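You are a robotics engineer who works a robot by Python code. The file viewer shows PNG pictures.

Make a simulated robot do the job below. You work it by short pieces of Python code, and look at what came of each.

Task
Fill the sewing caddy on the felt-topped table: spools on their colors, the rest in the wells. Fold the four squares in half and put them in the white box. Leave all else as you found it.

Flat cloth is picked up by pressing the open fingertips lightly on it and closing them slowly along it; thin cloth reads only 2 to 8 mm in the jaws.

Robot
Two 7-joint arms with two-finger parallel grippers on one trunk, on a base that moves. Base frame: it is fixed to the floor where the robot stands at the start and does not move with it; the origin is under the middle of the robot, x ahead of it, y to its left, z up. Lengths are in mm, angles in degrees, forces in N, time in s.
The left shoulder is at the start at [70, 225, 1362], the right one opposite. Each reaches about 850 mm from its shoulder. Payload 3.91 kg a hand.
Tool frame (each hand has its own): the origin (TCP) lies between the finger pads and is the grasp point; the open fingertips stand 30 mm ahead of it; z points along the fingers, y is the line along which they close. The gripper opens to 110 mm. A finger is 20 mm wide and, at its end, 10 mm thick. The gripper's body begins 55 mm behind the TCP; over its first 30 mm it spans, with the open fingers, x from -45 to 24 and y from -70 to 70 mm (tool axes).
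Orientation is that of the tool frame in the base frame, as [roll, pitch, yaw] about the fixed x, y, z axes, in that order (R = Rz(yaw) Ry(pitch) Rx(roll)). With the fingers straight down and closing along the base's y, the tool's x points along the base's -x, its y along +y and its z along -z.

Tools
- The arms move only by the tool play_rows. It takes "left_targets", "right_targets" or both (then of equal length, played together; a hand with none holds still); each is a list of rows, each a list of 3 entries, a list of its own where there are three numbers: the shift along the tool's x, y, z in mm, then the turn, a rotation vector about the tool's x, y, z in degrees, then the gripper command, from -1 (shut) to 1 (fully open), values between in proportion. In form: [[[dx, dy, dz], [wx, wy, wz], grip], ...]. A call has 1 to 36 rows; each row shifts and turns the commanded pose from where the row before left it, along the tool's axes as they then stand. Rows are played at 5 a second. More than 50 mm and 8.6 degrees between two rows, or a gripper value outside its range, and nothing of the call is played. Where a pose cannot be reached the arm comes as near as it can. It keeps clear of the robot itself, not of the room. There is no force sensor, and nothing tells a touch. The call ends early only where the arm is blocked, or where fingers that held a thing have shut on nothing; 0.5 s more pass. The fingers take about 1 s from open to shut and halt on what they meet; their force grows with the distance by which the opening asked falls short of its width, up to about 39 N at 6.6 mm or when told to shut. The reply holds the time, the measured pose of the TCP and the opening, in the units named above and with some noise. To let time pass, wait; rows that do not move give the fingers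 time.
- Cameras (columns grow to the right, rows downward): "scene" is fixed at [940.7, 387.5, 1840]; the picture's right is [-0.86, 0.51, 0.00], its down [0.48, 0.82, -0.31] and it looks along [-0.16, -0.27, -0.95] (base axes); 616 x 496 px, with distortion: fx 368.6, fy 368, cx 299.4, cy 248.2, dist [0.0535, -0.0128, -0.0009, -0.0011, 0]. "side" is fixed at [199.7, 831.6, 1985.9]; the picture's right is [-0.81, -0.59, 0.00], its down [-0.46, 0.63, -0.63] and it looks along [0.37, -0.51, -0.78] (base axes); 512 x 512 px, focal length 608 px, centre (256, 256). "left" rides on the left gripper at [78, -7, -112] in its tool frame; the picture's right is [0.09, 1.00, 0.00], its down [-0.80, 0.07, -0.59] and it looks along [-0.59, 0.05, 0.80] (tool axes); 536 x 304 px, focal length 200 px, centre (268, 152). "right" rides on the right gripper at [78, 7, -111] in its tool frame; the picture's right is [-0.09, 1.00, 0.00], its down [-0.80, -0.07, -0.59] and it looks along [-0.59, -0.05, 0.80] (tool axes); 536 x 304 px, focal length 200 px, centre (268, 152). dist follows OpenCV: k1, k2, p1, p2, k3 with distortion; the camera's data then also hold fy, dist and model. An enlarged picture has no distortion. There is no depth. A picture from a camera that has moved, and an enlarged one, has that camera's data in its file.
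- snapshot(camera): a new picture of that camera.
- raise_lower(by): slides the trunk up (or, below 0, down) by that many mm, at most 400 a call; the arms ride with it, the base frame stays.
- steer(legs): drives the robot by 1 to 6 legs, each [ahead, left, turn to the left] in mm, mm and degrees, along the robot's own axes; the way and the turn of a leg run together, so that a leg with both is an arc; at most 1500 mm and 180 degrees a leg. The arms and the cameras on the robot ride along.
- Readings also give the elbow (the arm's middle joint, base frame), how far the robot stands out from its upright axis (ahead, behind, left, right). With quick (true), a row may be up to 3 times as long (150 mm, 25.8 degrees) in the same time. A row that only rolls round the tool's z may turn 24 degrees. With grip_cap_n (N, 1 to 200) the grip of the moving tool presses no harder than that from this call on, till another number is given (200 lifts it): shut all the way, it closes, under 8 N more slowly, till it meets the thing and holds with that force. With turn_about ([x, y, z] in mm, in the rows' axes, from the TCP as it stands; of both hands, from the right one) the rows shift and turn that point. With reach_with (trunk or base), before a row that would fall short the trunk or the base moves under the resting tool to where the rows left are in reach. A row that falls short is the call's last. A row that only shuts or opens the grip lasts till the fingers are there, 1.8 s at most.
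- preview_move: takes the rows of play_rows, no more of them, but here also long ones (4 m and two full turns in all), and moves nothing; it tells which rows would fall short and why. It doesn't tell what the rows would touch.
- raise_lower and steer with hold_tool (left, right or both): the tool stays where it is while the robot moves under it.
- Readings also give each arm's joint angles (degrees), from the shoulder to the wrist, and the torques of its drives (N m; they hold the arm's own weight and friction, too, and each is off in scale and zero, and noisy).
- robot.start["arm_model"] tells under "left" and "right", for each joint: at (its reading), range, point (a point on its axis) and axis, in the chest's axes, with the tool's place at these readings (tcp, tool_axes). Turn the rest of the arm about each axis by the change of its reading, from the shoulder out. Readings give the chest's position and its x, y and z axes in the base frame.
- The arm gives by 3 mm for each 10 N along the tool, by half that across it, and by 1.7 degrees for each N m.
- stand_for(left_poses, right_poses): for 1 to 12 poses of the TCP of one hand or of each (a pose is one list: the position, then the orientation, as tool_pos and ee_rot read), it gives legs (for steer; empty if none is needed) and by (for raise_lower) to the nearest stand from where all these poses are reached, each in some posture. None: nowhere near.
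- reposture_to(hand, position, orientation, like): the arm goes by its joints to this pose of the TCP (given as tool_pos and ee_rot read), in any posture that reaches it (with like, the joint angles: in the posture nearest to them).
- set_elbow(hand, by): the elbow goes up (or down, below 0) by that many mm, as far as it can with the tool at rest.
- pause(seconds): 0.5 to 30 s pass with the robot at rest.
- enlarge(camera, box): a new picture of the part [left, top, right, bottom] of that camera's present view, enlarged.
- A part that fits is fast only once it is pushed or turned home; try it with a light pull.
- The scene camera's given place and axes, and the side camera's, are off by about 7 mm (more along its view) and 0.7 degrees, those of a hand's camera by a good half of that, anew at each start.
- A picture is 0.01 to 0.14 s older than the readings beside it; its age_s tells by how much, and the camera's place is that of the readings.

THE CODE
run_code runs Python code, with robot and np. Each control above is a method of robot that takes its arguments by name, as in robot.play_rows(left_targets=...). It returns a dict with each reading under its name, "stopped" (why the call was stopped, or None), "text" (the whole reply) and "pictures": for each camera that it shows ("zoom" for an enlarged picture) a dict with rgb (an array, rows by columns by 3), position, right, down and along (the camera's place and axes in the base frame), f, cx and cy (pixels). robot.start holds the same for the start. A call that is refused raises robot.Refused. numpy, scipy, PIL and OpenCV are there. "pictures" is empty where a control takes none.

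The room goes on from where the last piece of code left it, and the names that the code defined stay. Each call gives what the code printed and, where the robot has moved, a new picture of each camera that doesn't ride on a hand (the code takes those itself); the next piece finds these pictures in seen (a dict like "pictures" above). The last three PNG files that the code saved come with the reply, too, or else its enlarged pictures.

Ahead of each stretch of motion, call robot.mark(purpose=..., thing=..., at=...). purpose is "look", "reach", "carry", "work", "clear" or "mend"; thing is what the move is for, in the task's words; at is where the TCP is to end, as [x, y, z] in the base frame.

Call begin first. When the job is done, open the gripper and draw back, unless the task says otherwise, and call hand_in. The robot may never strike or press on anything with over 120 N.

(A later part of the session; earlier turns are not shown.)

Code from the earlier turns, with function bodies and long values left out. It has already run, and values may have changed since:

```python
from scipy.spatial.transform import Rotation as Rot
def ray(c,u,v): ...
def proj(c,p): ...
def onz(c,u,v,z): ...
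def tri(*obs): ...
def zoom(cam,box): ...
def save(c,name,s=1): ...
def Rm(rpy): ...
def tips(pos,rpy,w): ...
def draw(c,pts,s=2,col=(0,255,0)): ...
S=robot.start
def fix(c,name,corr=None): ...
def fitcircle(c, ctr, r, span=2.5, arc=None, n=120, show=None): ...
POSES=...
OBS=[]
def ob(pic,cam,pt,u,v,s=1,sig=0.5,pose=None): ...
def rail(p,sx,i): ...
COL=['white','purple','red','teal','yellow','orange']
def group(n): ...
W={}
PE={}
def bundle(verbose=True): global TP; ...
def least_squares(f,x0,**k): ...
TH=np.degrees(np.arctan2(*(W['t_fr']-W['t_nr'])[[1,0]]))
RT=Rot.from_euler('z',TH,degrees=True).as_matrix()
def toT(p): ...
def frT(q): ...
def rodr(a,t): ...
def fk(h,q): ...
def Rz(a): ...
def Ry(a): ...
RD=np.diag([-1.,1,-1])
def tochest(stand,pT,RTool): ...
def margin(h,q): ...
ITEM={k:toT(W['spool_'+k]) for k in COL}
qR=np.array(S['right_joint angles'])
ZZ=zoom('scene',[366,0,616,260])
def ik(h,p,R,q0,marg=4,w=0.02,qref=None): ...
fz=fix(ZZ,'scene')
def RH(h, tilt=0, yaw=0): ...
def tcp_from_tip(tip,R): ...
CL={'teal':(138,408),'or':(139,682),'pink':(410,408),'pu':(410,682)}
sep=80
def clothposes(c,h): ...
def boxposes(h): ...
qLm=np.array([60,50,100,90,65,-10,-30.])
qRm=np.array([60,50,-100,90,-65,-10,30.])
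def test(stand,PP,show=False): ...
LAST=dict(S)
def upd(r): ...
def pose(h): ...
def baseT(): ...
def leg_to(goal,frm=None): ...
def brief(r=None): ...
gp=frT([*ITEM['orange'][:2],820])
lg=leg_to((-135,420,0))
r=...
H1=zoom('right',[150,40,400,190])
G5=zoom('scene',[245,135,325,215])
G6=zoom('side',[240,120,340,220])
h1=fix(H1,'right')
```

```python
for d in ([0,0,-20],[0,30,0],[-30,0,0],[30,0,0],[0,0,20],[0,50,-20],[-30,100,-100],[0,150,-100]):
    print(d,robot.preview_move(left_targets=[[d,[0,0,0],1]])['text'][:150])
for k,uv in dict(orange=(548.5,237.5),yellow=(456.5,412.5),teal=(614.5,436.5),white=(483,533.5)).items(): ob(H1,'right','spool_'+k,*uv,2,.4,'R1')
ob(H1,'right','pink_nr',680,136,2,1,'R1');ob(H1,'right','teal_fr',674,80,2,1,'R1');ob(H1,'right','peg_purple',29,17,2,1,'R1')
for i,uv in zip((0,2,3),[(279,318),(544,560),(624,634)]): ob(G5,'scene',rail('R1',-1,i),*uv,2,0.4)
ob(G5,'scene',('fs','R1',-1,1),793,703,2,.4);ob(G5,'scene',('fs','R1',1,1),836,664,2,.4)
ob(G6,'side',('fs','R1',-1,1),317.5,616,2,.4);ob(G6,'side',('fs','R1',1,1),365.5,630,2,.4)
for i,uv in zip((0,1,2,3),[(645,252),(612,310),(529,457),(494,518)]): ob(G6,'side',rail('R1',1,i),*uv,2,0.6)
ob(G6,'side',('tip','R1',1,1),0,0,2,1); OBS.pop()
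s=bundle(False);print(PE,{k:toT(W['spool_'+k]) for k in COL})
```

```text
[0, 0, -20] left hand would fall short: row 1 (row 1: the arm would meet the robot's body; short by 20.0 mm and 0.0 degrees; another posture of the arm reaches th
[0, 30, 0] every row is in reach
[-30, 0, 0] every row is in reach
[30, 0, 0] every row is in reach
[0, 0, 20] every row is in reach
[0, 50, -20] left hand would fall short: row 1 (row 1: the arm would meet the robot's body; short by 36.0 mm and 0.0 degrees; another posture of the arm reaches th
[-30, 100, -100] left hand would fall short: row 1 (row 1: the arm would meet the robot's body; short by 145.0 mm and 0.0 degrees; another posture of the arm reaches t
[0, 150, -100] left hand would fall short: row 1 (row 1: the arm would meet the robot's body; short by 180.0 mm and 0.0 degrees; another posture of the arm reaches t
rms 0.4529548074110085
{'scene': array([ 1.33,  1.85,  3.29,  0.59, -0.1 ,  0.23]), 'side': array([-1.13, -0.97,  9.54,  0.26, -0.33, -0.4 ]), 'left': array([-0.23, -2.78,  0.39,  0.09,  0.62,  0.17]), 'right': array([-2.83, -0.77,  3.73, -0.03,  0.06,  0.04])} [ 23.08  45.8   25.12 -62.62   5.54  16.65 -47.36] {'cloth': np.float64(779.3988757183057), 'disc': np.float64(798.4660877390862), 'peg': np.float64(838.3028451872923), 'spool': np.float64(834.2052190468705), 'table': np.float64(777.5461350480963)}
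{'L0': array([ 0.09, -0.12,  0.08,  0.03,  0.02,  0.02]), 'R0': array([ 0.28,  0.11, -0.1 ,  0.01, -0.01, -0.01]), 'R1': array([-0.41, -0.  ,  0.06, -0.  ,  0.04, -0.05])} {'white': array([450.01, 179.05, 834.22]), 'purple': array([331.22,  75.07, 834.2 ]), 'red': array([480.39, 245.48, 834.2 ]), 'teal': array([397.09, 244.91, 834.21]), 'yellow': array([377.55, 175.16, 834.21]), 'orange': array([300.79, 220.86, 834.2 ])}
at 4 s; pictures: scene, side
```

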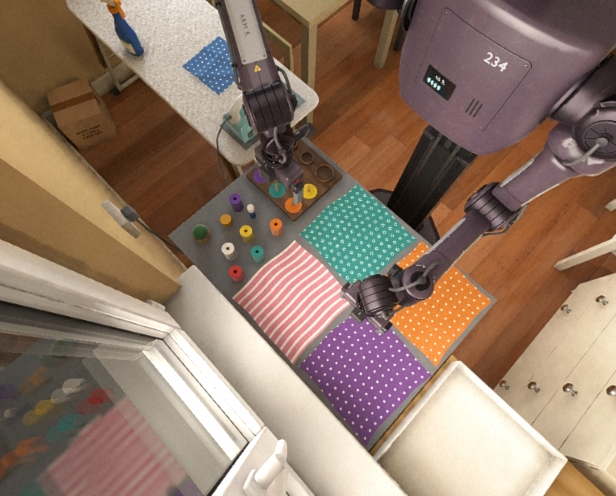

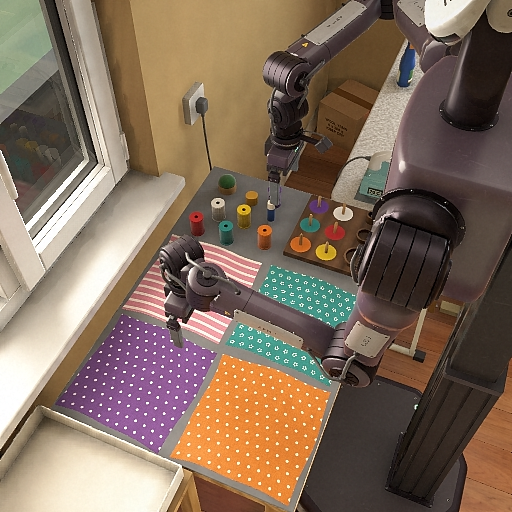

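```python
print(fk('left',qR)[:2],fk('right',qR)[:2])
qLm=qRm=np.array([60,50,-100,90,-65,-10,30.])
for stand in [(-134,418,0,1267),(-130,500,15,1267),(-130,480,25,1250),(-200,580,15,1250),(-220,630,20,1230),(-220,630,10,1230),(-270,760,10,1230)]:
    print(stand,np.hypot(stand[0]-45,stand[1]-765).round(0))
    for k,c in CL.items(): print('  ',k,test(stand,lambda h:clothposes(c,h)))
    print('   box',test(stand,boxposes))
test((-134,418,0,1267),lambda h:clothposes(CL['pink'],h),True)
```

```text
(array([ 384.92,  208.15, -329.53]), array([[-1., -0.,  0.],
       [-0.,  1., -0.],
       [-0., -0., -1.]])) (array([ 384.67, -206.38, -329.19]), array([[-1.,  0.,  0.],
       [ 0.,  1., -0.],
       [-0., -0., -1.]]))
(-134, 418, 0, 1267) 390.0
   teal [(0, 115), (18, 139), (0, 117), (32, 139)]
   or [(0, 119), (42, 139), (7, 67), (40, 99)]
   pink [(0, 56), (0, 93), (0, 58), (0, 95)]
   pu [(0, 60), (0, 95), (69, 35), (26, 46)]
   box [(0, 52), (0, 52), (0, 65), (277, 59), (277, 56), (265, 58)]
(-130, 500, 15, 1267) 318.0
   teal [(0, 95), (0, 123), (0, 130), (137, 139)]
   or [(0, 114), (27, 139), (0, 100), (0, 124)]
   pink [(32, 36), (0, 64), (0, 83), (0, 113)]
   pu [(0, 40), (0, 85), (0, 49), (0, 86)]
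   box [(0, 61), (0, 60), (0, 74), (101, 48), (100, 44), (99, 49)]
(-130, 480, 25, 1250) 334.0
   teal [(0, 93), (0, 121), (0, 137), (175, 139)]
   or [(0, 109), (0, 138), (0, 107), (0, 127)]
   pink [(74, 40), (18, 56), (0, 93), (0, 121)]
   pu [(0, 25), (0, 73), (0, 65), (0, 95)]
   box [(0, 40), (0, 41), (0, 62), (56, 41), (56, 36), (61, 43)]
(-200, 580, 15, 1250) 307.0
   teal [(2, 66), (8, 97), (0, 124), (75, 139)]
   or [(0, 103), (0, 132), (0, 108), (0, 134)]
   pink [(126, 36), (68, 46), (0, 64), (0, 96)]
   pu [(22, 15), (0, 62), (0, 44), (0, 83)]
   box [(0, 54), (0, 55), (0, 75), (42, 39), (40, 35), (26, 41)]
(-220, 630, 20, 1230) 297.0
   teal [(62, 66), (65, 92), (0, 124), (50, 139)]
   or [(0, 95), (0, 123), (0, 118), (19, 139)]
   pink [(198, 43), (144, 53), (0, 62), (0, 92)]
   pu [(69, 31), (0, 39), (0, 57), (0, 90)]
   box [(0, 47), (0, 50), (0, 74), (0, 39), (0, 39), (0, 54)]
(-220, 630, 10, 1230) 297.0
   teal [(21, 63), (24, 91), (0, 119), (31, 139)]
   or [(0, 104), (0, 131), (0, 111), (0, 136)]
   pink [(141, 35), (86, 43), (0, 50), (0, 85)]
   pu [(22, 16), (0, 60), (0, 37), (0, 79)]
   box [(0, 63), (0, 65), (0, 84), (37, 40), (30, 36), (6, 44)]
(-270, 760, 10, 1230) 315.0
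   teal [(134, 66), (131, 78), (0, 99), (0, 124)]
   or [(0, 80), (0, 107), (0, 112), (0, 139)]
   pink [(269, 39), (213, 47), (17, 10), (0, 54)]
   pu [(106, 29), (34, 34), (0, 26), (0, 72)]
   box [(0, 56), (0, 59), (0, 82), (0, 43), (0, 44), (0, 63)]
left (410, 488, 779) [  76.    9. -108.   56.  -66.   -0.   49.] 0.0 [ 221.  673. 1191.]
left (410, 488, 950) [ 104.   20. -115.   94.  -65.   -2.   73.] 0.0 [ 212.  732. 1329.]
right (410, 328, 779) [  77.   12. -108.   59.  -65.   -0.   48.] 0.0 [ 219.  148. 1193.]
right (410, 328, 950) [ 104.   24. -115.   95.  -65.   -3.   71.] 0.0 [ 206.   89. 1328.]
at 4 s; pictures: none, as the robot has not moved
```

```python
def cur_stand():
    b=baseT();return (b[0],b[1],b[2],LAST['chest position'][2])
def toworldT(stand,p): return Rz(stand[2])@(np.array(p)+[4.7,-1.2,0])+[stand[0],stand[1],stand[3]]
st=cur_stand();q0=np.array(LAST['left_joint angles'])
for tgt in [(330,560,1060),(300,600,1060)]:
    q1,e,P=ik('left',*tochest(st,tgt,RH('left')),qLm);print(q1.round(0),e)
    for t in np.linspace(0,1,7):
        p,R,P,A=fk('left',q0+t*(q1-q0));print('  ',toworldT(st,p).round(0),R[:,2],toworldT(st,P[3]).round(0))
```

```text
[ 107.   32. -120.  103.  -67.   10.   70.] 0.014315883686456903
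   [324. 569. 926.] [ 0.01  0.   -1.  ] [ -25.  614. 1066.]
   [ 439.  446. 1065.] [ 0.53 -0.13 -0.84] [  61.  640. 1089.]
   [ 438.  324. 1163.] [ 0.69 -0.41 -0.6 ] [ 133.  667. 1137.]
   [ 385.  260. 1169.] [ 0.56 -0.6  -0.57] [ 185.  695. 1203.]
   [ 347.  290. 1112.] [ 0.36 -0.56 -0.75] [ 213.  724. 1281.]
   [ 339.  405. 1060.] [ 0.2  -0.3  -0.93] [ 214.  755. 1360.]
   [ 330.  560. 1060.] [ 0. -0. -1.] [ 190.  787. 1432.]
[ 108.   42. -121.  112.  -68.    6.   67.] 0.01628836254316764
   [324. 569. 926.] [ 0.01  0.   -1.  ] [ -25.  614. 1066.]
   [ 440.  459. 1070.] [ 0.55 -0.11 -0.83] [  61.  648. 1089.]
   [ 440.  347. 1167.] [ 0.72 -0.37 -0.59] [ 133.  684. 1139.]
   [ 390.  294. 1169.] [ 0.6  -0.56 -0.57] [ 182.  720. 1208.]
   [ 352.  334. 1112.] [ 0.42 -0.51 -0.75] [ 203.  757. 1286.]
   [ 333.  454. 1064.] [ 0.24 -0.26 -0.94] [ 196.  794. 1363.]
   [ 300.  600. 1060.] [ 0. -0. -1.] [ 162.  829. 1427.]
at 4 s; pictures: none, as the robot has not moved
```

```python
from scipy.spatial.transform import Slerp
def g_of(w): return float(np.clip(w/55-1,-1,1))
def rows_from(p0,R0,samples):
    rows=[];p=p0.copy();R=R0.copy()
    for pp,RR,w in samples:
        rows.append([[float(x) for x in R.T@(pp-p)],[float(x) for x in Rot.from_matrix(R.T@RR).as_rotvec(degrees=True)],g_of(w)]);p,R=pp,RR
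    return rows
def rounded(pts,rad):
    # polyline with rounded corners -> dense points and the waypoint parameter of each
    pts=[np.array(p,float) for p in pts];out=[pts[0]];par=[0.]
    L=[max(np.linalg.norm(pts[i+1]-pts[i]),1e-6) for i in range(len(pts)-1)]
    for i in range(1,len(pts)-1):
        rr=rad[i-1] if np.ndim(rad) else rad
        a=min(rr/L[i-1],.5 if i>1 else .95);b=min(rr/L[i],.5 if i<len(pts)-2 else .95)
        A=pts[i]+(pts[i-1]-pts[i])*a;B=pts[i]+(pts[i+1]-pts[i])*b
        for t in np.linspace(0,1,13):
            out.append((1-t)**2*A+2*t*(1-t)*pts[i]+t*t*B);par.append(i-a+(a+b)*t)
    out.append(pts[-1]);par.append(len(pts)-1.)
    return np.array(out),np.array(par)
def prof(n,acc=2.0,dec=3.0):
    t=(np.arange(n)+.5);v=np.minimum(1,np.minimum(t/acc if acc else 9,(n-t)/dec if dec else 9));s=np.cumsum(v);return s/s[-1]
def plan(h,way,vmax=40,wmax=8,rad=35,n=None,acc=1.5,dec=2.5,start=None):
    # way: list of (posT, R in table axes, width); returns samples in base frame
    p0,R0=pose(h) if start is None else start[:2];w0=GW[h] if start is None else start[2]
    pts=[p0]+[frT(w[0]) for w in way];Rs=Rot.from_matrix([R0]+[RT@w[1] for w in way]);ws=[w0]+[w[2] for w in way]
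    D,par=rounded(pts,rad);par=par+np.arange(len(par))*1e-9
    pf=np.linspace(0,len(way),400);Df=np.stack([np.interp(pf,par,D[:,k]) for k in range(3)],-1);sl=Slerp(np.arange(len(pts)),Rs);Rf=sl(pf)
    ds=np.maximum(np.linalg.norm(np.diff(Df,axis=0),axis=1)/vmax,np.degrees((Rf[:-1].inv()*Rf[1:]).magnitude())/wmax)+1e-6
    c=np.concatenate([[0],np.cumsum(ds)])
    if n is None:
        n=1
        while np.diff(np.concatenate([[0],prof(n,acc,dec)])).max()*c[-1]>1.0: n+=1
    ps=np.interp(prof(n,acc,dec)*c[-1],c,pf)
    return [(np.array([np.interp(x,pf,Df[:,k]) for k in range(3)]),sl(min(x,len(way))).as_matrix(),float(np.interp(x,np.arange(len(ws)),ws))) for x in ps]
GW={'left':110.,'right':110.}
def mkrows(sam): return {h+'_targets':rows_from(*pose(h),s) for h,s in sam.items()}
def prev(**sam): return robot.preview_move(**mkrows(sam))['text']
def play(cap=None,**sam):
    k=mkrows(sam)
    if cap: k['grip_cap_n']=cap
    r=upd(robot.play_rows(**k))
    for h,s in sam.items(): GW[h]=s[-1][2]
    extra=[l for l in r['text'].split('\n') if not any(l.startswith(x) for x in('t:','left_','right_','trunk','robot x','stands','chest'))]
    if extra or r['stopped']: print('!!',r['stopped'],extra)
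    return r
for way in ([((327,590,940),Rz(-45)@RD,110),((327,610,1040),RH('left'),110)],[((350,600,1030),RH('left'),110)],[((340,600,922),Rz(-60)@RD,110),((340,620,1030),RH('left'),110)]):
    sm=plan('left',way);print(len(sm),prev(left=sm))
```

```text
14 left hand would fall short: row 2, 3, 4, 5, 6, 7, 8, 9, 10, 11, 12, 13, 14 (row 2: the arm would meet the robot's body; short by 7.0 mm and 7.0 degrees; another posture of the arm reaches the last pose; with reach_with the robot looks for a place from which the rows are in reach)
14 left hand would fall short: row 1, 2, 3, 4, 5, 6, 7, 8, 9, 10, 11, 12, 13 (row 1: the arm would meet the robot's body; short by 3.0 mm and 2.0 degrees; another posture of the arm reaches the last pose; with reach_with the robot looks for a place from which the rows are in reach)
14 left hand would fall short: row 2, 3, 4, 5, 6, 7, 8, 9, 10, 11, 12, 13, 14 (row 2: the arm would meet the robot's body; short by 6.0 mm and 7.0 degrees; another posture of the arm reaches the last pose; with reach_with the robot looks for a place from which the rows are in reach)
at 4 s; pictures: scene, side
```

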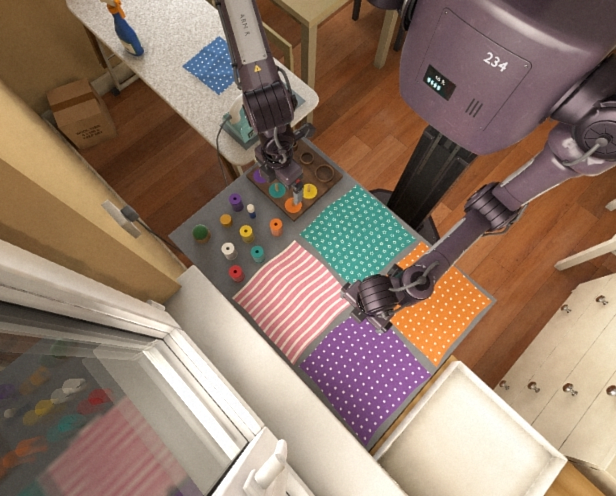

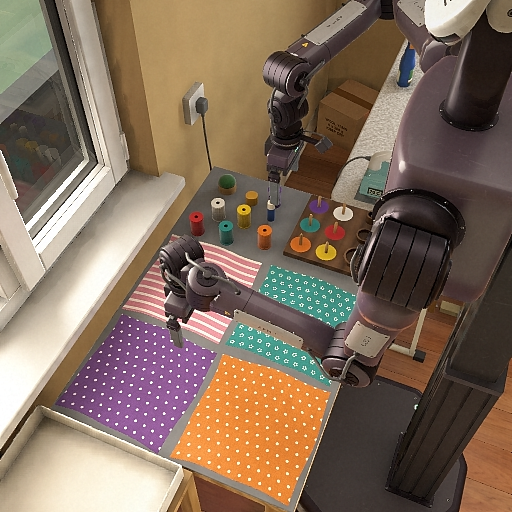

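```python
q=np.array(LAST['left_joint angles']);p0,R0,P,A=fk('left',q);tr=[]
for k in range(200):
    pp,RR,P,A=fk('left',q);e=np.concatenate([(p0-pp)/200,Rot.from_matrix(R0@RR.T).as_rotvec()]);J=np.vstack([np.cross(A,pp-P).T/200,A.T])
    nv=np.linalg.svd(J)[2][-1];nv*=np.sign(nv[2]*-1) if k==0 else np.sign(nv@pn);pn=nv
    q=q+np.degrees(np.linalg.pinv(J)@e+0.02*nv)
    if k%15==0: print(q.round(0),toworldT(cur_stand(),P[3]).round(0))
```

```text
[   4.   -5.   -3.   97.  -26. -102.   28.] [ -25.  614. 1066.]
[   3.   -3.   -7.   98.  -12. -101.   19.] [ -28.  626. 1064.]
[   3.   -0.  -11.   98.    2. -101.   10.] [ -27.  637. 1064.]
[   4.    2.  -16.   98.   15. -101.    1.] [ -23.  647. 1065.]
[   6.    4.  -20.   97.   29. -102.   -8.] [ -16.  657. 1066.]
[   8.    6.  -25.   95.   42. -103.  -17.] [  -5.  666. 1068.]
[  11.    8.  -30.   93.   55. -105.  -26.] [   8.  675. 1072.]
[  14.   10.  -35.   90.   68. -108.  -35.] [  25.  684. 1078.]
[  19.   13.  -41.   87.   81. -112.  -42.] [  44.  696. 1087.]
[  24.   16.  -49.   84.   91. -118.  -47.] [  65.  710. 1099.]
[  30.   19.  -59.   82.  101. -126.  -50.] [  87.  725. 1116.]
[  36.   22.  -69.   79.  108. -134.  -50.] [ 109.  738. 1136.]
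[  43.   24.  -80.   77.  114. -142.  -49.] [ 131.  746. 1158.]
[  50.   24.  -92.   75.  120. -151.  -47.] [ 151.  749. 1181.]
at 4 s; pictures: none, as the robot has not moved
```

```python
for way in ([((380,590,960),Ry(-30)@RD,110),((390,600,1050),RH('left',35),110)],
            [((380,590,960),Ry(-30)@RD,110),((390,600,1050),RH('left',35),110),((410,488,900),RH('left'),110)],
            [((380,590,960),Ry(-30)@RD,110),((390,600,1050),RH('left',35),110),((330,560,1050),RH('left'),110)],
            [((380,590,960),Ry(-30)@RD,110),((390,600,1050),RH('left',35),110),((330,560,1050),RH('left'),110),((410,488,905),RH('left'),110)]):
    sm=plan('left',way);print(len(sm),prev(left=sm))
```

```text
17 every row is in reach
22 every row is in reach
22 every row is in reach
26 every row is in reach
at 4 s; pictures: scene, side
```

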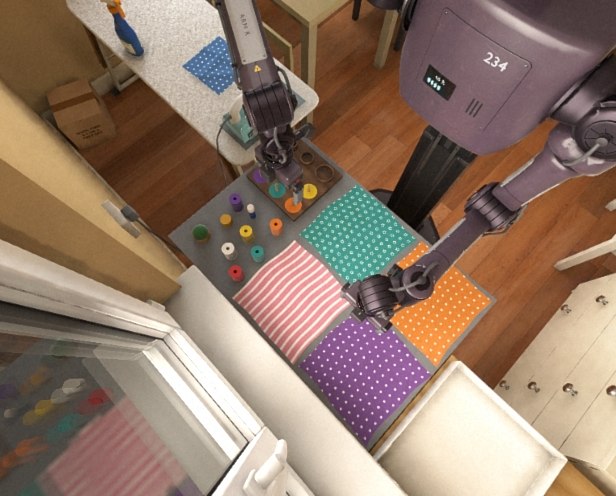

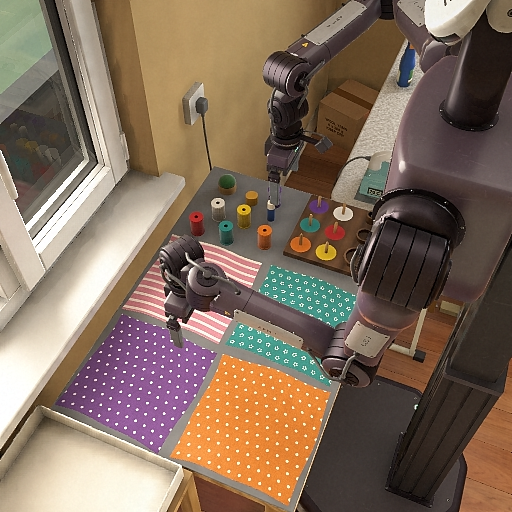

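```python
SP={k:toT(W['spool_'+k]) for k in COL}
robot.mark(purpose='reach',thing='orange spool',at=[float(v) for v in frT([*SP['orange'][:2],820])])
sl_=plan('left',[((380,590,960),Ry(-30)@RD,110),((380,600,1050),RH('left',30),110)])
sr_=plan('right',[((*SP['orange'][:2],995),RD,54)],n=len(sl_))
print(prev(left=sl_,right=sr_))
play(left=sl_,right=sr_);brief()
r=upd(robot.raise_lower(by=-95));brief();print(LAST['left_elbow'],LAST['right_elbow'])
H2=zoom('right',[170,20,370,180]);save(H2,'a.png',2);POSES['R2']=(*pose('right'),LAST['right_width'])
h=fix(H2,'right')
for k in COL:
    uv=proj(h,W['spool_'+k])
    if 20<uv[0]<516 and 20<uv[1]<284: print(k,uv*2,toT(fitcircle(h,W['spool_'+k],5,2)[0]),SP[k])
```

```text
every row is in reach
!! None ["left joints allow a turn about the tool's z of: [40.0, -310.0]", "right joints allow a turn about the tool's z of: [20.0, -330.0]"]
t 8.1 stopped None base [-134.   417.6    0.1] chest z 1360.2
  left [ 377.8  600.4 1050.2] rpyT [150.   0.  90.] w 110.0 q [7.4, -5.5, 8.0, 114.1, -68.0, -92.0, -31.4]
  right [299.2 222.4 995.5] rpyT [-179.8   -0.  -180. ] w 53.8 q [91.0, 45.9, -110.6, 107.5, -70.8, -5.5, 150.5]
t 9.8 stopped None base [-134.   417.6    0.1] chest z 1264.9
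  left [377.9 599.9 956.7] rpyT [149.9   0.1  90. ] w 110.0 q [7.6, -5.8, 8.1, 114.2, -67.8, -92.3, -31.8]
  right [298.3 222.6 901.5] rpyT [-179.8   -0.  -180. ] w 53.8 q [91.6, 45.9, -111.1, 107.7, -70.7, -5.2, 150.8]
[400.0, 308.0, 972.0] [708.0, -259.0, 1264.0]
orange [533.3  338.09] [301.31 221.01 834.2 ] [300.79 220.86 834.2 ]
at 10 s; pictures: scene, side, a.png
```

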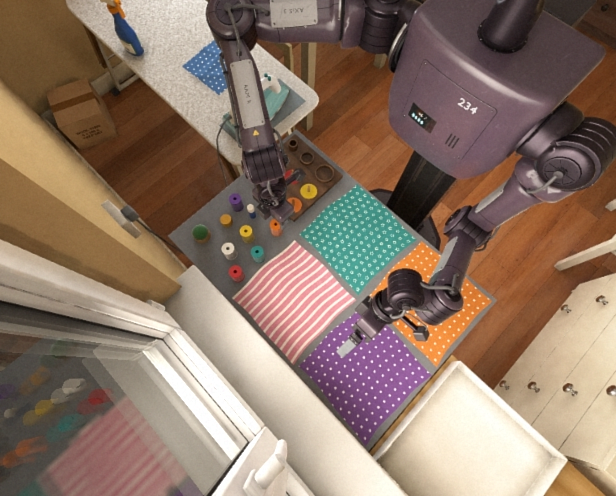

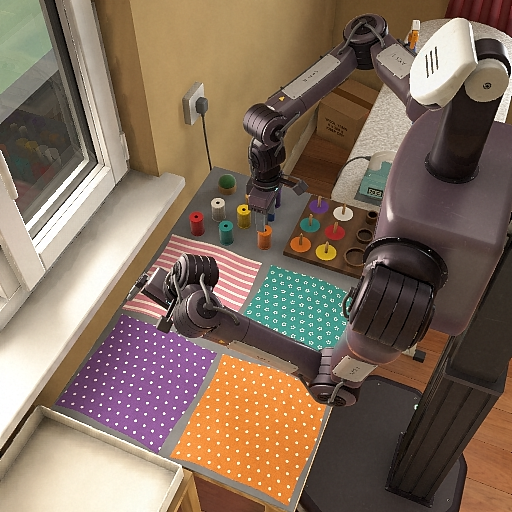

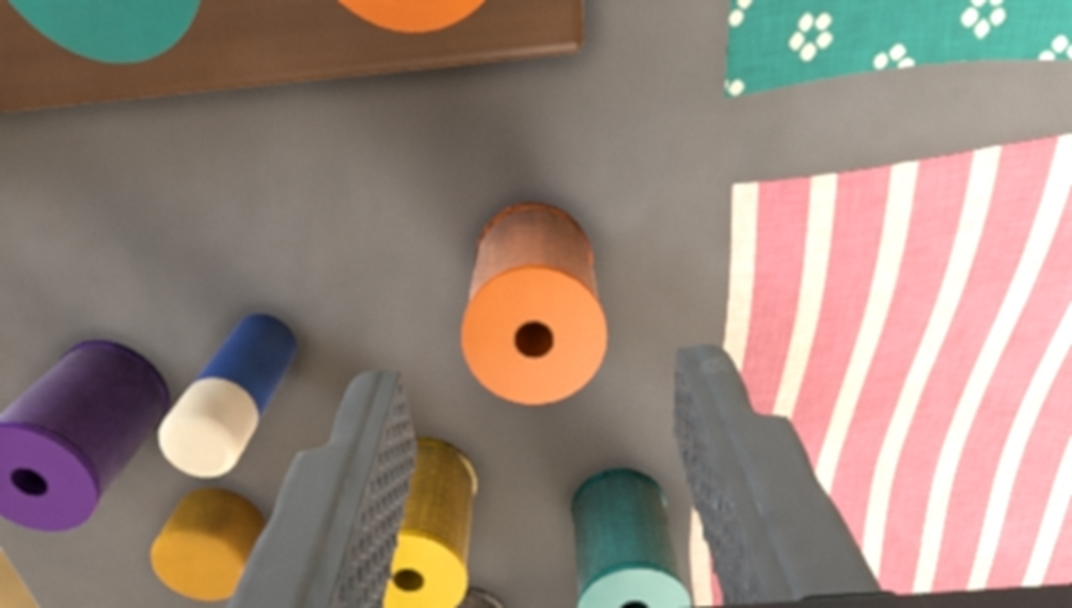

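```python
def hold(sm,w,k=1): return sm+[(sm[-1][0],sm[-1][1],w)]*k
tg=(301.0,220.9,820)
sm=hold(plan('right',[(tg,RD,54)],vmax=30),0)
play(cap=15,right=sm);brief()
H3=zoom('right',[198,90,338,200]);save(H3,'a.png',2)
h=fix(H3,'right');p,R=pose('right')
c=fitcircle(h,W['spool_orange'],5,2);print(toT(c[0]),c[1:],R.T@(c[0]-p))
c=fitcircle(h,W['spool_orange'],18,2);print(toT(c[0]),c[1:],R.T@(c[0]-p))
```

```text
!! None ["right joints allow a turn about the tool's z of: [30.0, -330.0]"]
t 12.6 stopped None base [-134.   417.6    0.1] chest z 1264.7
  left [378.2 600.4 955.8] rpyT [150.   0.  90.] w 110.0 q [7.6, -5.7, 8.1, 114.1, -67.8, -92.2, -31.8]
  right [301.6 221.2 819.1] rpyT [ 179.7   -0.2 -180. ] w 34.7 q [82.6, 41.8, -115.3, 98.1, -60.4, -9.4, 145.0]
[301.45 221.27 834.2 ] (np.float64(5.023703172049293), 0.004582092201786736, 120) [  0.2    0.19 -15.09]
[301.45 221.31 834.2 ] (np.float64(18.03110694931206), 0.10216955767679359, 106) [  0.2    0.23 -15.09]
at 13 s; pictures: scene, side, a.png
```

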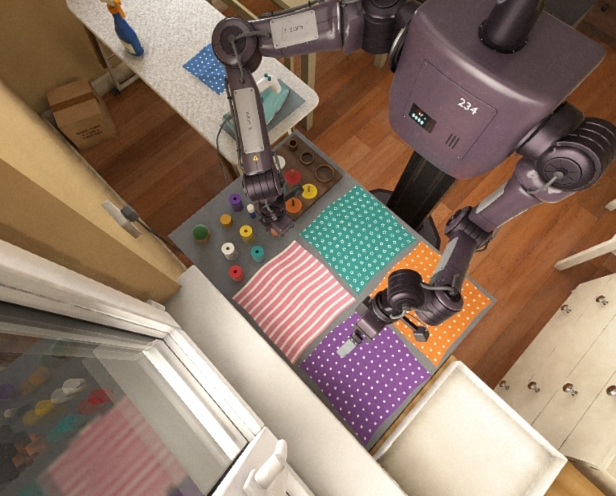

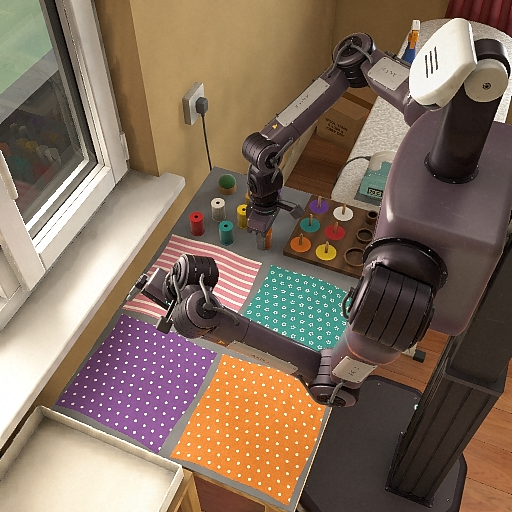

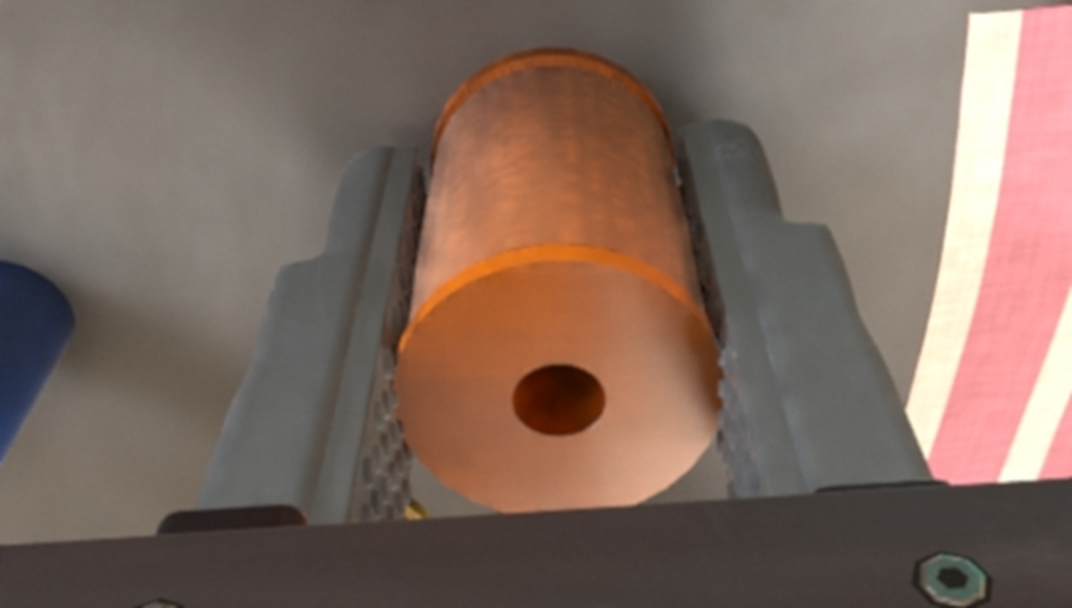

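```python
PG={k:toT(W['disc_'+k]) for k in COL};print(PG)
_play=play
def play(cap=None,**sam):
    k=mkrows(sam)
    if cap: k['grip_cap_n']=cap
    r=upd(robot.play_rows(**k))
    for h,s in sam.items(): GW[h]=s[-1][2]
    extra=[l for l in r['text'].split('\n') if not any(l.startswith(x) for x in('t:','left_','right_','trunk','robot x','stands','chest')) and 'joints allow' not in l]
    if extra or r['stopped']: print('!!',r['stopped'],extra)
    return r
def mark(p,t,at): robot.mark(purpose=p,thing=t,at=[round(float(v),1) for v in frT(at)])
def held(k,ztop):
    Hh=zoom('right',[198,70,338,200]);h=fix(Hh,'right');p,R=pose('right')
    c=fitcircle(h,p+R@np.array([0,0,ztop]),5,2.5);return R.T@(c[0]-p),c[1],Hh
def lineup(k,ztop):
    off,rad,Hh=held(k,ztop);p,R=pose('right');h=fix(Hh,'right')
    d=fitcircle(h,W['disc_'+k],26,2.5,arc=(TH+70,TH+290))
    bot=p+R@(off+[0,0,55])
    b=fitcircle(h,bot,18,1.5,arc=(TH+115,TH+245))
    print(' in hand',off,round(rad,2),' disc',toT(d[0]),round(d[1],2),round(d[2],2),' bottom(axis)',toT(bot),' bottom edge u',round(toT(b[0])[0]-b[1]+18,2),toT(b[0])[1].round(2))
    return toT(d[0]),toT(bot),Hh
k='orange';p=toT(pose('right')[0]);ZT=p[2]-834.2
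mark('carry','orange spool',[*PG[k][:2],839])
sm=plan('right',[((p[0],p[1],905),RD,0),((*PG[k][:2],905),RD,0),((*PG[k][:2],884),RD,0)],rad=28)
play(right=sm);brief()
d,b,Hh=lineup(k,ZT);save(Hh,'a.png',2);save(zoom('side',[275,200,335,260]),'b.png',1.5)
```

```text
{'white': array([142.25,  56.58, 798.45]), 'purple': array([210.21,  56.47, 798.46]), 'red': array([142.28, 128.35, 798.46]), 'teal': array([210.29, 128.41, 798.48]), 'yellow': array([142.39, 200.36, 798.48]), 'orange': array([210.22, 200.4 , 798.46])}
t 14.5 stopped None base [-134.   417.6    0.1] chest z 1264.8
  left [378.2 600.3 955.9] rpyT [150.   0.  90.] w 110.0 q [7.6, -5.6, 8.0, 114.0, -67.8, -92.2, -31.7]
  right [210.2 200.3 883.6] rpyT [-179.9    0.1 -180. ] w 34.7 q [88.5, 57.5, -114.2, 124.0, -68.8, -15.0, 153.9]
 in hand [  0.25  -0.   -15.1 ] 4.99  disc [210.78 200.23 798.46] 26.01 0.05  bottom(axis) [210.06 200.27 843.7 ]  bottom edge u 210.95 200.48
at 14 s; pictures: scene, side, a.png, b.png
```

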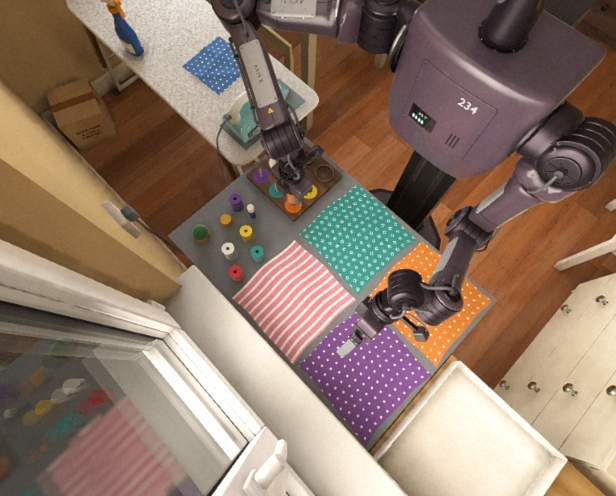

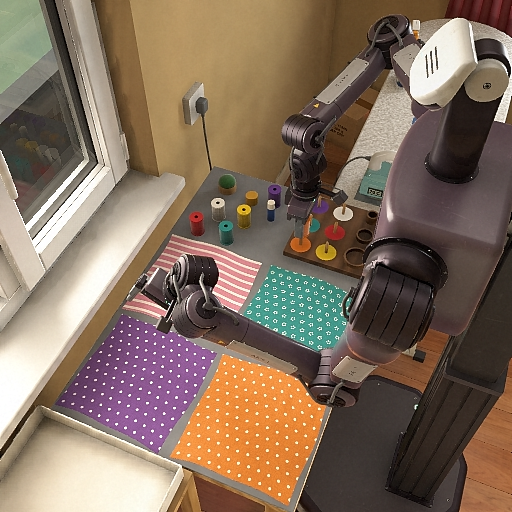

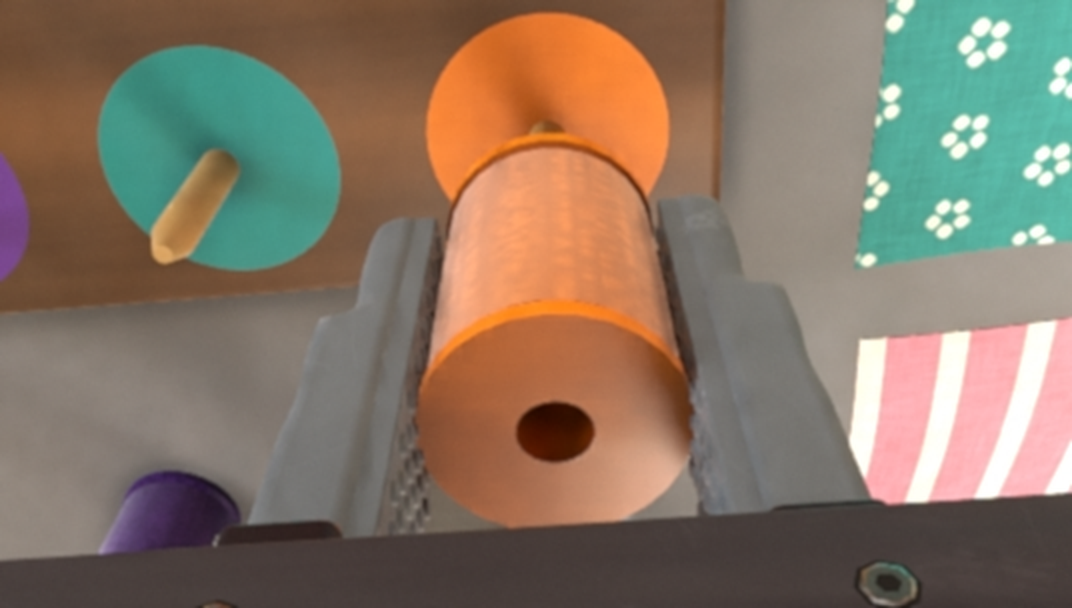

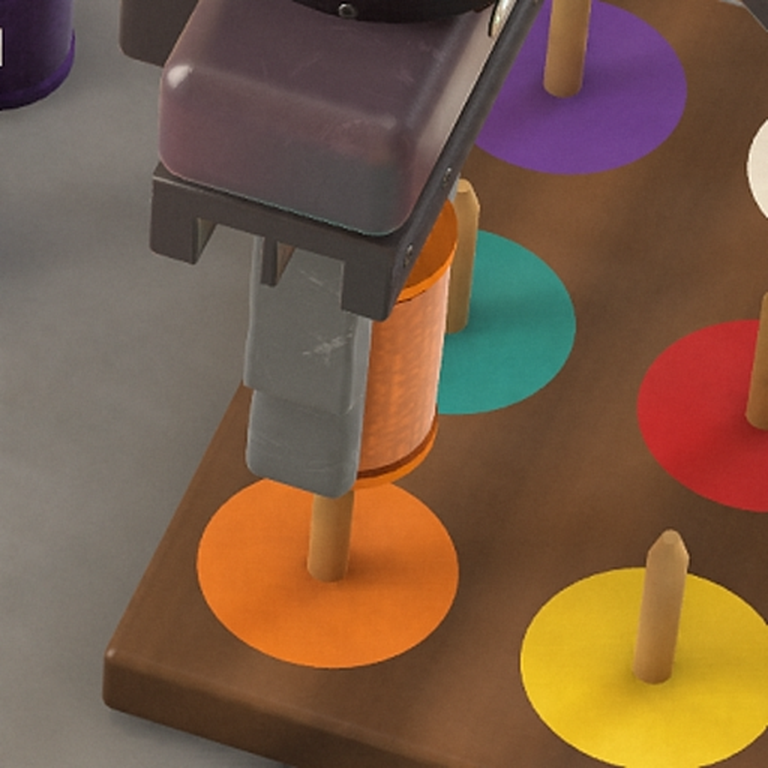

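```python
def seat(d,b,zb=798.5,vmax=14):
    p=toT(pose('right')[0]);t=p+np.array([d[0]-b[0],d[1]-b[1],0]);z=p[2]-(b[2]-zb)
    return plan('right',[((t[0],t[1],p[2]-3),RD,0),((t[0],t[1],z),RD,0)],vmax=vmax,rad=2,acc=2.5,dec=2)
sm=seat(d-[0.4,0,0],b);print(len(sm))
play(right=sm);brief()
off,rad,Hh=held(k,ZT);print(off,rad);save(Hh,'a.png',2);save(zoom('side',[275,200,335,260]),'b.png',1.5)
print(toT(fitcircle(fix(zoom('scene',[240,125,350,225]),'scene'),W['well_l'],26.2,1.5)[0]),toT(W['well_l']))
```

```text
6
t 15.9 stopped None base [-134.   417.6    0.1] chest z 1264.5
  left [378.2 600.2 956. ] rpyT [149.9   0.   90. ] w 110.0 q [7.6, -5.8, 8.1, 114.1, -67.8, -92.3, -31.8]
  right [210.9 200.4 838.6] rpyT [-180.     0.1 -180. ] w 34.7 q [83.9, 54.6, -117.9, 118.4, -61.8, -18.5, 150.0]
[  0.25   0.06 -15.1 ] 4.986830067626995
[ 66.17 194.15 809.82] [ 66.59 194.44 809.82]
at 16 s; pictures: scene, side, a.png, b.png
```

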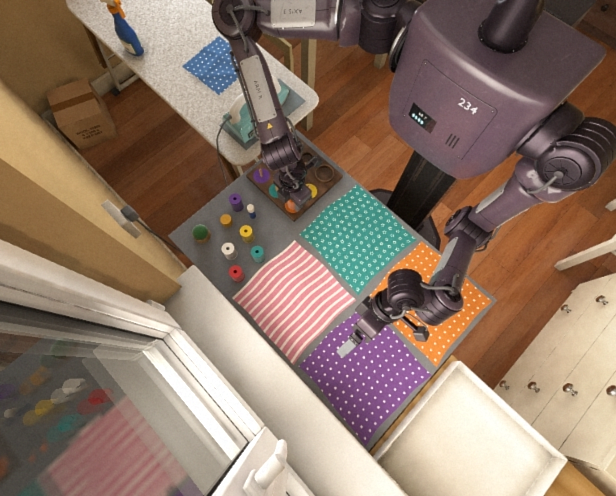

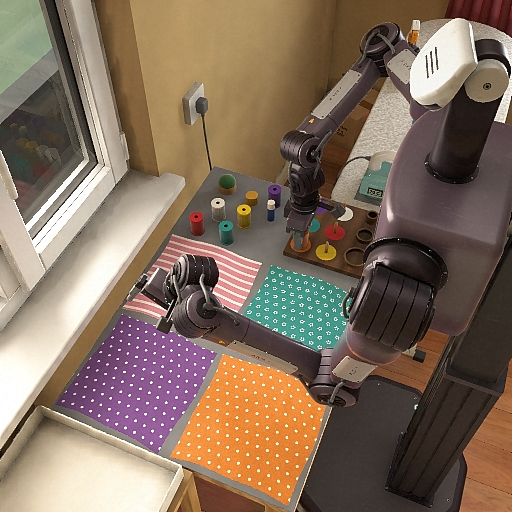

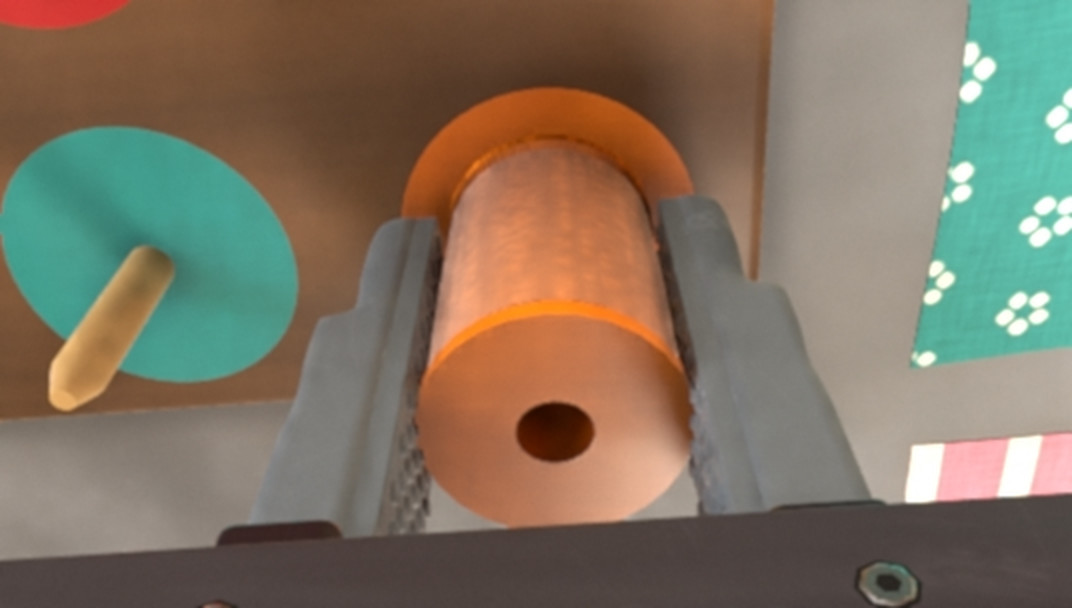

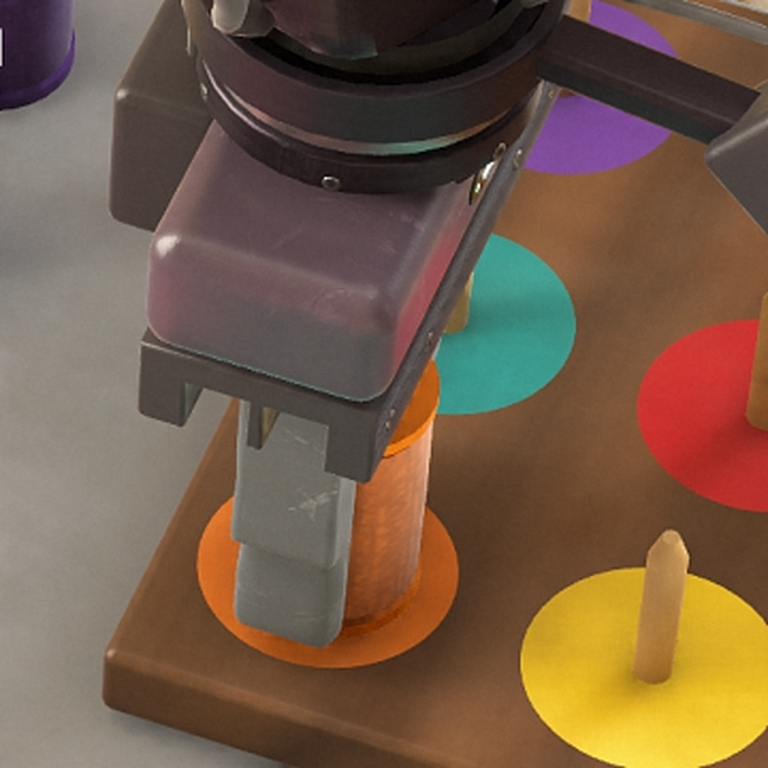

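```python
BIAS=np.array([0.4,0.15,0])
def release(thing,w=52):
    p,R=pose('right');mark('clear',thing,toT(p));play(right=[(p,R,w)])
def reach(thing,xy,z,w=52,zt=903,R=RD,close=True,cap=15):
    p=toT(pose('right')[0]);Rc=RT.T@pose('right')[1];w0=GW['right'];mark('reach',thing,[*xy,z])
    sm=plan('right',[((p[0],p[1],zt),Rc,w0),((*xy,zt),R,w),((*xy,z),R,w)],rad=[22,30],vmax=42,dec=3)
    if close: sm=hold(sm,0)
    t=prev(right=sm)
    if t!='every row is in reach': print(t);return False
    play(cap=cap,right=sm);return True
def carry(thing,xy,z,zend,zt=910,R=RD):
    p=toT(pose('right')[0]);Rc=RT.T@pose('right')[1];mark('carry',thing,[*xy,zend])
    sm=plan('right',[((p[0],p[1],zt),Rc,0),((*xy,zt),R,0),((*xy,z),R,0)],rad=[22,22],vmax=42,dec=3)
    t=prev(right=sm)
    if t!='every row is in reach': print(t);return False
    play(right=sm);return True
def spool(k,R=RD,R2=RD,zt=910):
    global ZT,d,b,Hh
    if not reach(k+' spool',(SP[k]+BIAS)[:2],820,R=R): return
    p=toT(pose('right')[0]);ZT=p[2]-834.2;off,rad,_=held(k,ZT);print('grasp',p,LAST['right_width'],off,rad)
    if not(33<LAST['right_width']<37) or np.abs(off[:2]).max()>3: print('check!');return
    if not carry(k+' spool',(PG[k]+BIAS)[:2]+[off[0],-off[1]],884+ZT+15,838.5,zt=zt,R=R2): return
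    brief();d,b,Hh=lineup(k,ZT);save(Hh,'a.png',1.5)
release('orange spool');print(LAST['right_width'])
spool('teal')
```

```text
51.5
grasp [397.57 244.85 820.2 ] 35.5 [  0.17   0.04 -14.  ] 4.9528758384255624
!! stopped in row 9 (right hand): the held thing left the tool; the commanded pose is now the measured one ['stopped in row 9 (right hand): the held thing left the tool; the commanded pose is now the measured one']
t 22.4 stopped stopped in row 9 (right hand): the held thing left the tool; the commanded pose is now the measured one base [-134.   417.7    0.2] chest z 1266.3
  left [378.6 600.8 955.5] rpyT [150.   0.  90.] w 110.0 q [7.6, -5.1, 7.8, 113.8, -67.8, -91.7, -31.3]
  right [216.3 131.6 900.6] rpyT [179.7  -0.2 179.9] w 16.0 q [91.3, 71.2, -113.4, 123.1, -70.7, -11.4, 139.9]
 in hand [  1.82   2.27 -13.98] 4.58  disc [210.97 128.27 798.48] 26.03 0.06  bottom(axis) [214.39 134.07 859.6 ]  bottom edge u 214.66 134.09
at 23 s; pictures: scene, side, a.png
```

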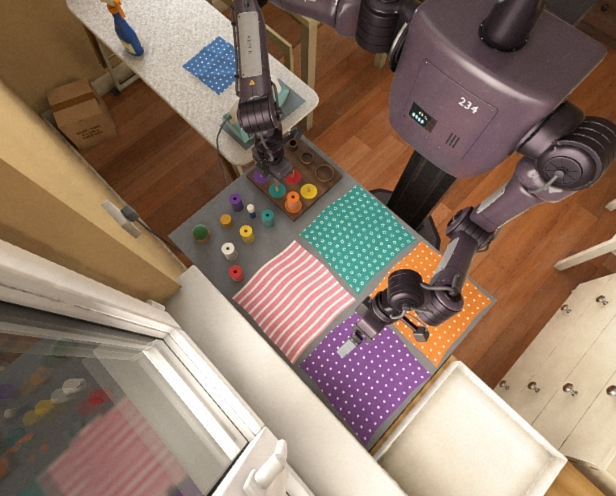

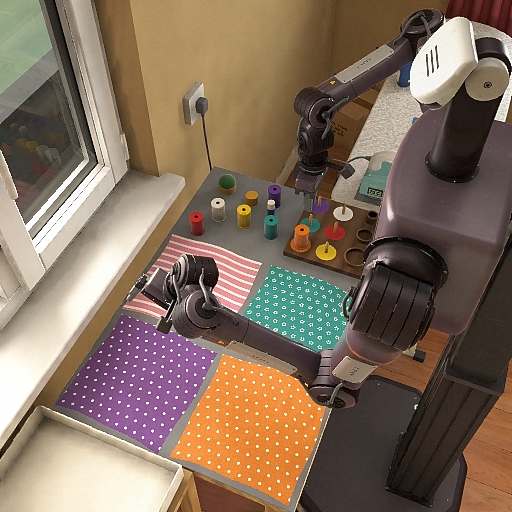

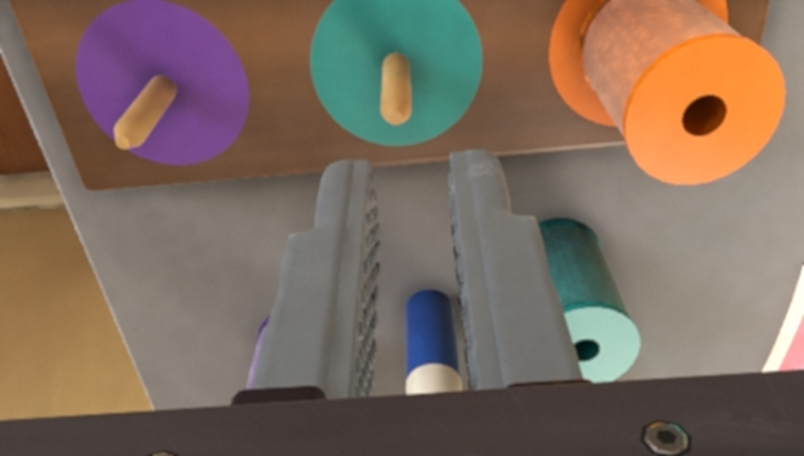

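```python
ZC2=zoom('scene',[180,185,295,290]); ZD2=zoom('side',[200,160,310,270])
save(ZC2,'a.png',1.5);save(ZD2,'b.png',1.5)
fc,fd2=fix(ZC2,'scene'),fix(ZD2,'side')
def locate(fc,guess,r=18):
    best=None
    for du in(-6,0,6):
        for dv in(-6,0,6):
            try:c=fitcircle(fc,np.array(guess)+[du,dv,0],r,5)
            except Exception: continue
            sc=c[2]+abs(c[1]-r)
            if best is None or sc<best[0]: best=(sc,c)
    return best[1]
g=onz(fix(seen['scene'],'scene'),267.5,215,834.2);c=locate(fc,g);print(toT(c[0]),c[1:]);c2=fitcircle(fd2,c[0],5,2);c1=fitcircle(fc,c[0],5,2);print(toT(c1[0]),toT(c2[0]))
for k in ('yellow','white','red','purple'): print(k,toT(fitcircle(fc,W['spool_'+k],5,2)[0])-SP[k])
print(LAST['right_width'])
```

```text
[298.51 182.79 834.2 ] (np.float64(17.99884139900886), 0.10254463523343738, 120)
[298.44 182.72 834.2 ] [298.25 182.88 834.2 ]
yellow [0.1  0.03 0.  ]
white [0.02 0.08 0.  ]
red [0.01 0.   0.  ]
purple [0.19 0.08 0.  ]
16.0
at 23 s; pictures: a.png, b.png
```

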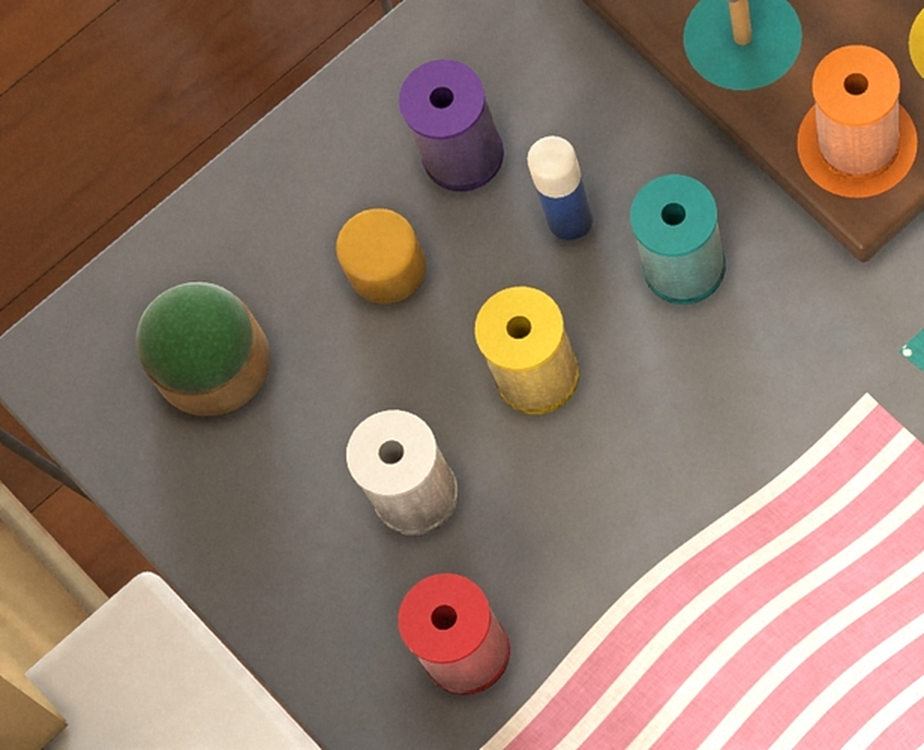

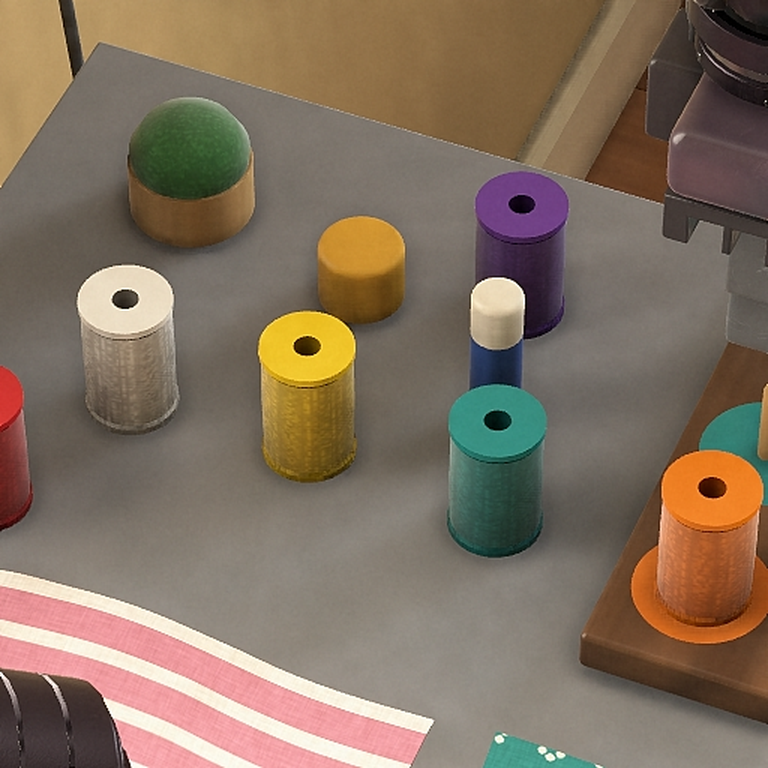

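```python
SP['teal']=np.array([298.35,182.8,834.2]);k='teal'
R=Rz(-15)@RD;xy=(SP[k]+BIAS)[:2];mark('mend','teal spool',[*xy,819])
GW['right']=52.
sm=hold(plan('right',[((*xy,903),R,52),((*xy,819),R,52)],rad=22,vmax=30,dec=3),0);print(len(sm),prev(right=sm))
play(cap=30,right=sm);brief()
p=toT(pose('right')[0]);ZT=p[2]-834.2;off,rad,Hh=held(k,ZT);print(off,rad);save(Hh,'a.png',1.5)
```

```text
9 every row is in reach
t 26.2 stopped None base [-134.   417.6    0.1] chest z 1265.8
  left [378.  600.5 955.7] rpyT [150.   0.  90.] w 110.0 q [7.5, -5.3, 7.9, 114.0, -67.9, -91.9, -31.4]
  right [298.8 182.9 819. ] rpyT [-179.7    0.1  164.8] w 34.7 q [80.5, 48.1, -112.8, 98.6, -61.4, -10.9, 154.2]
[ -0.57   0.01 -15.2 ] 4.971713953729376
at 26 s; pictures: scene, side, a.png
```

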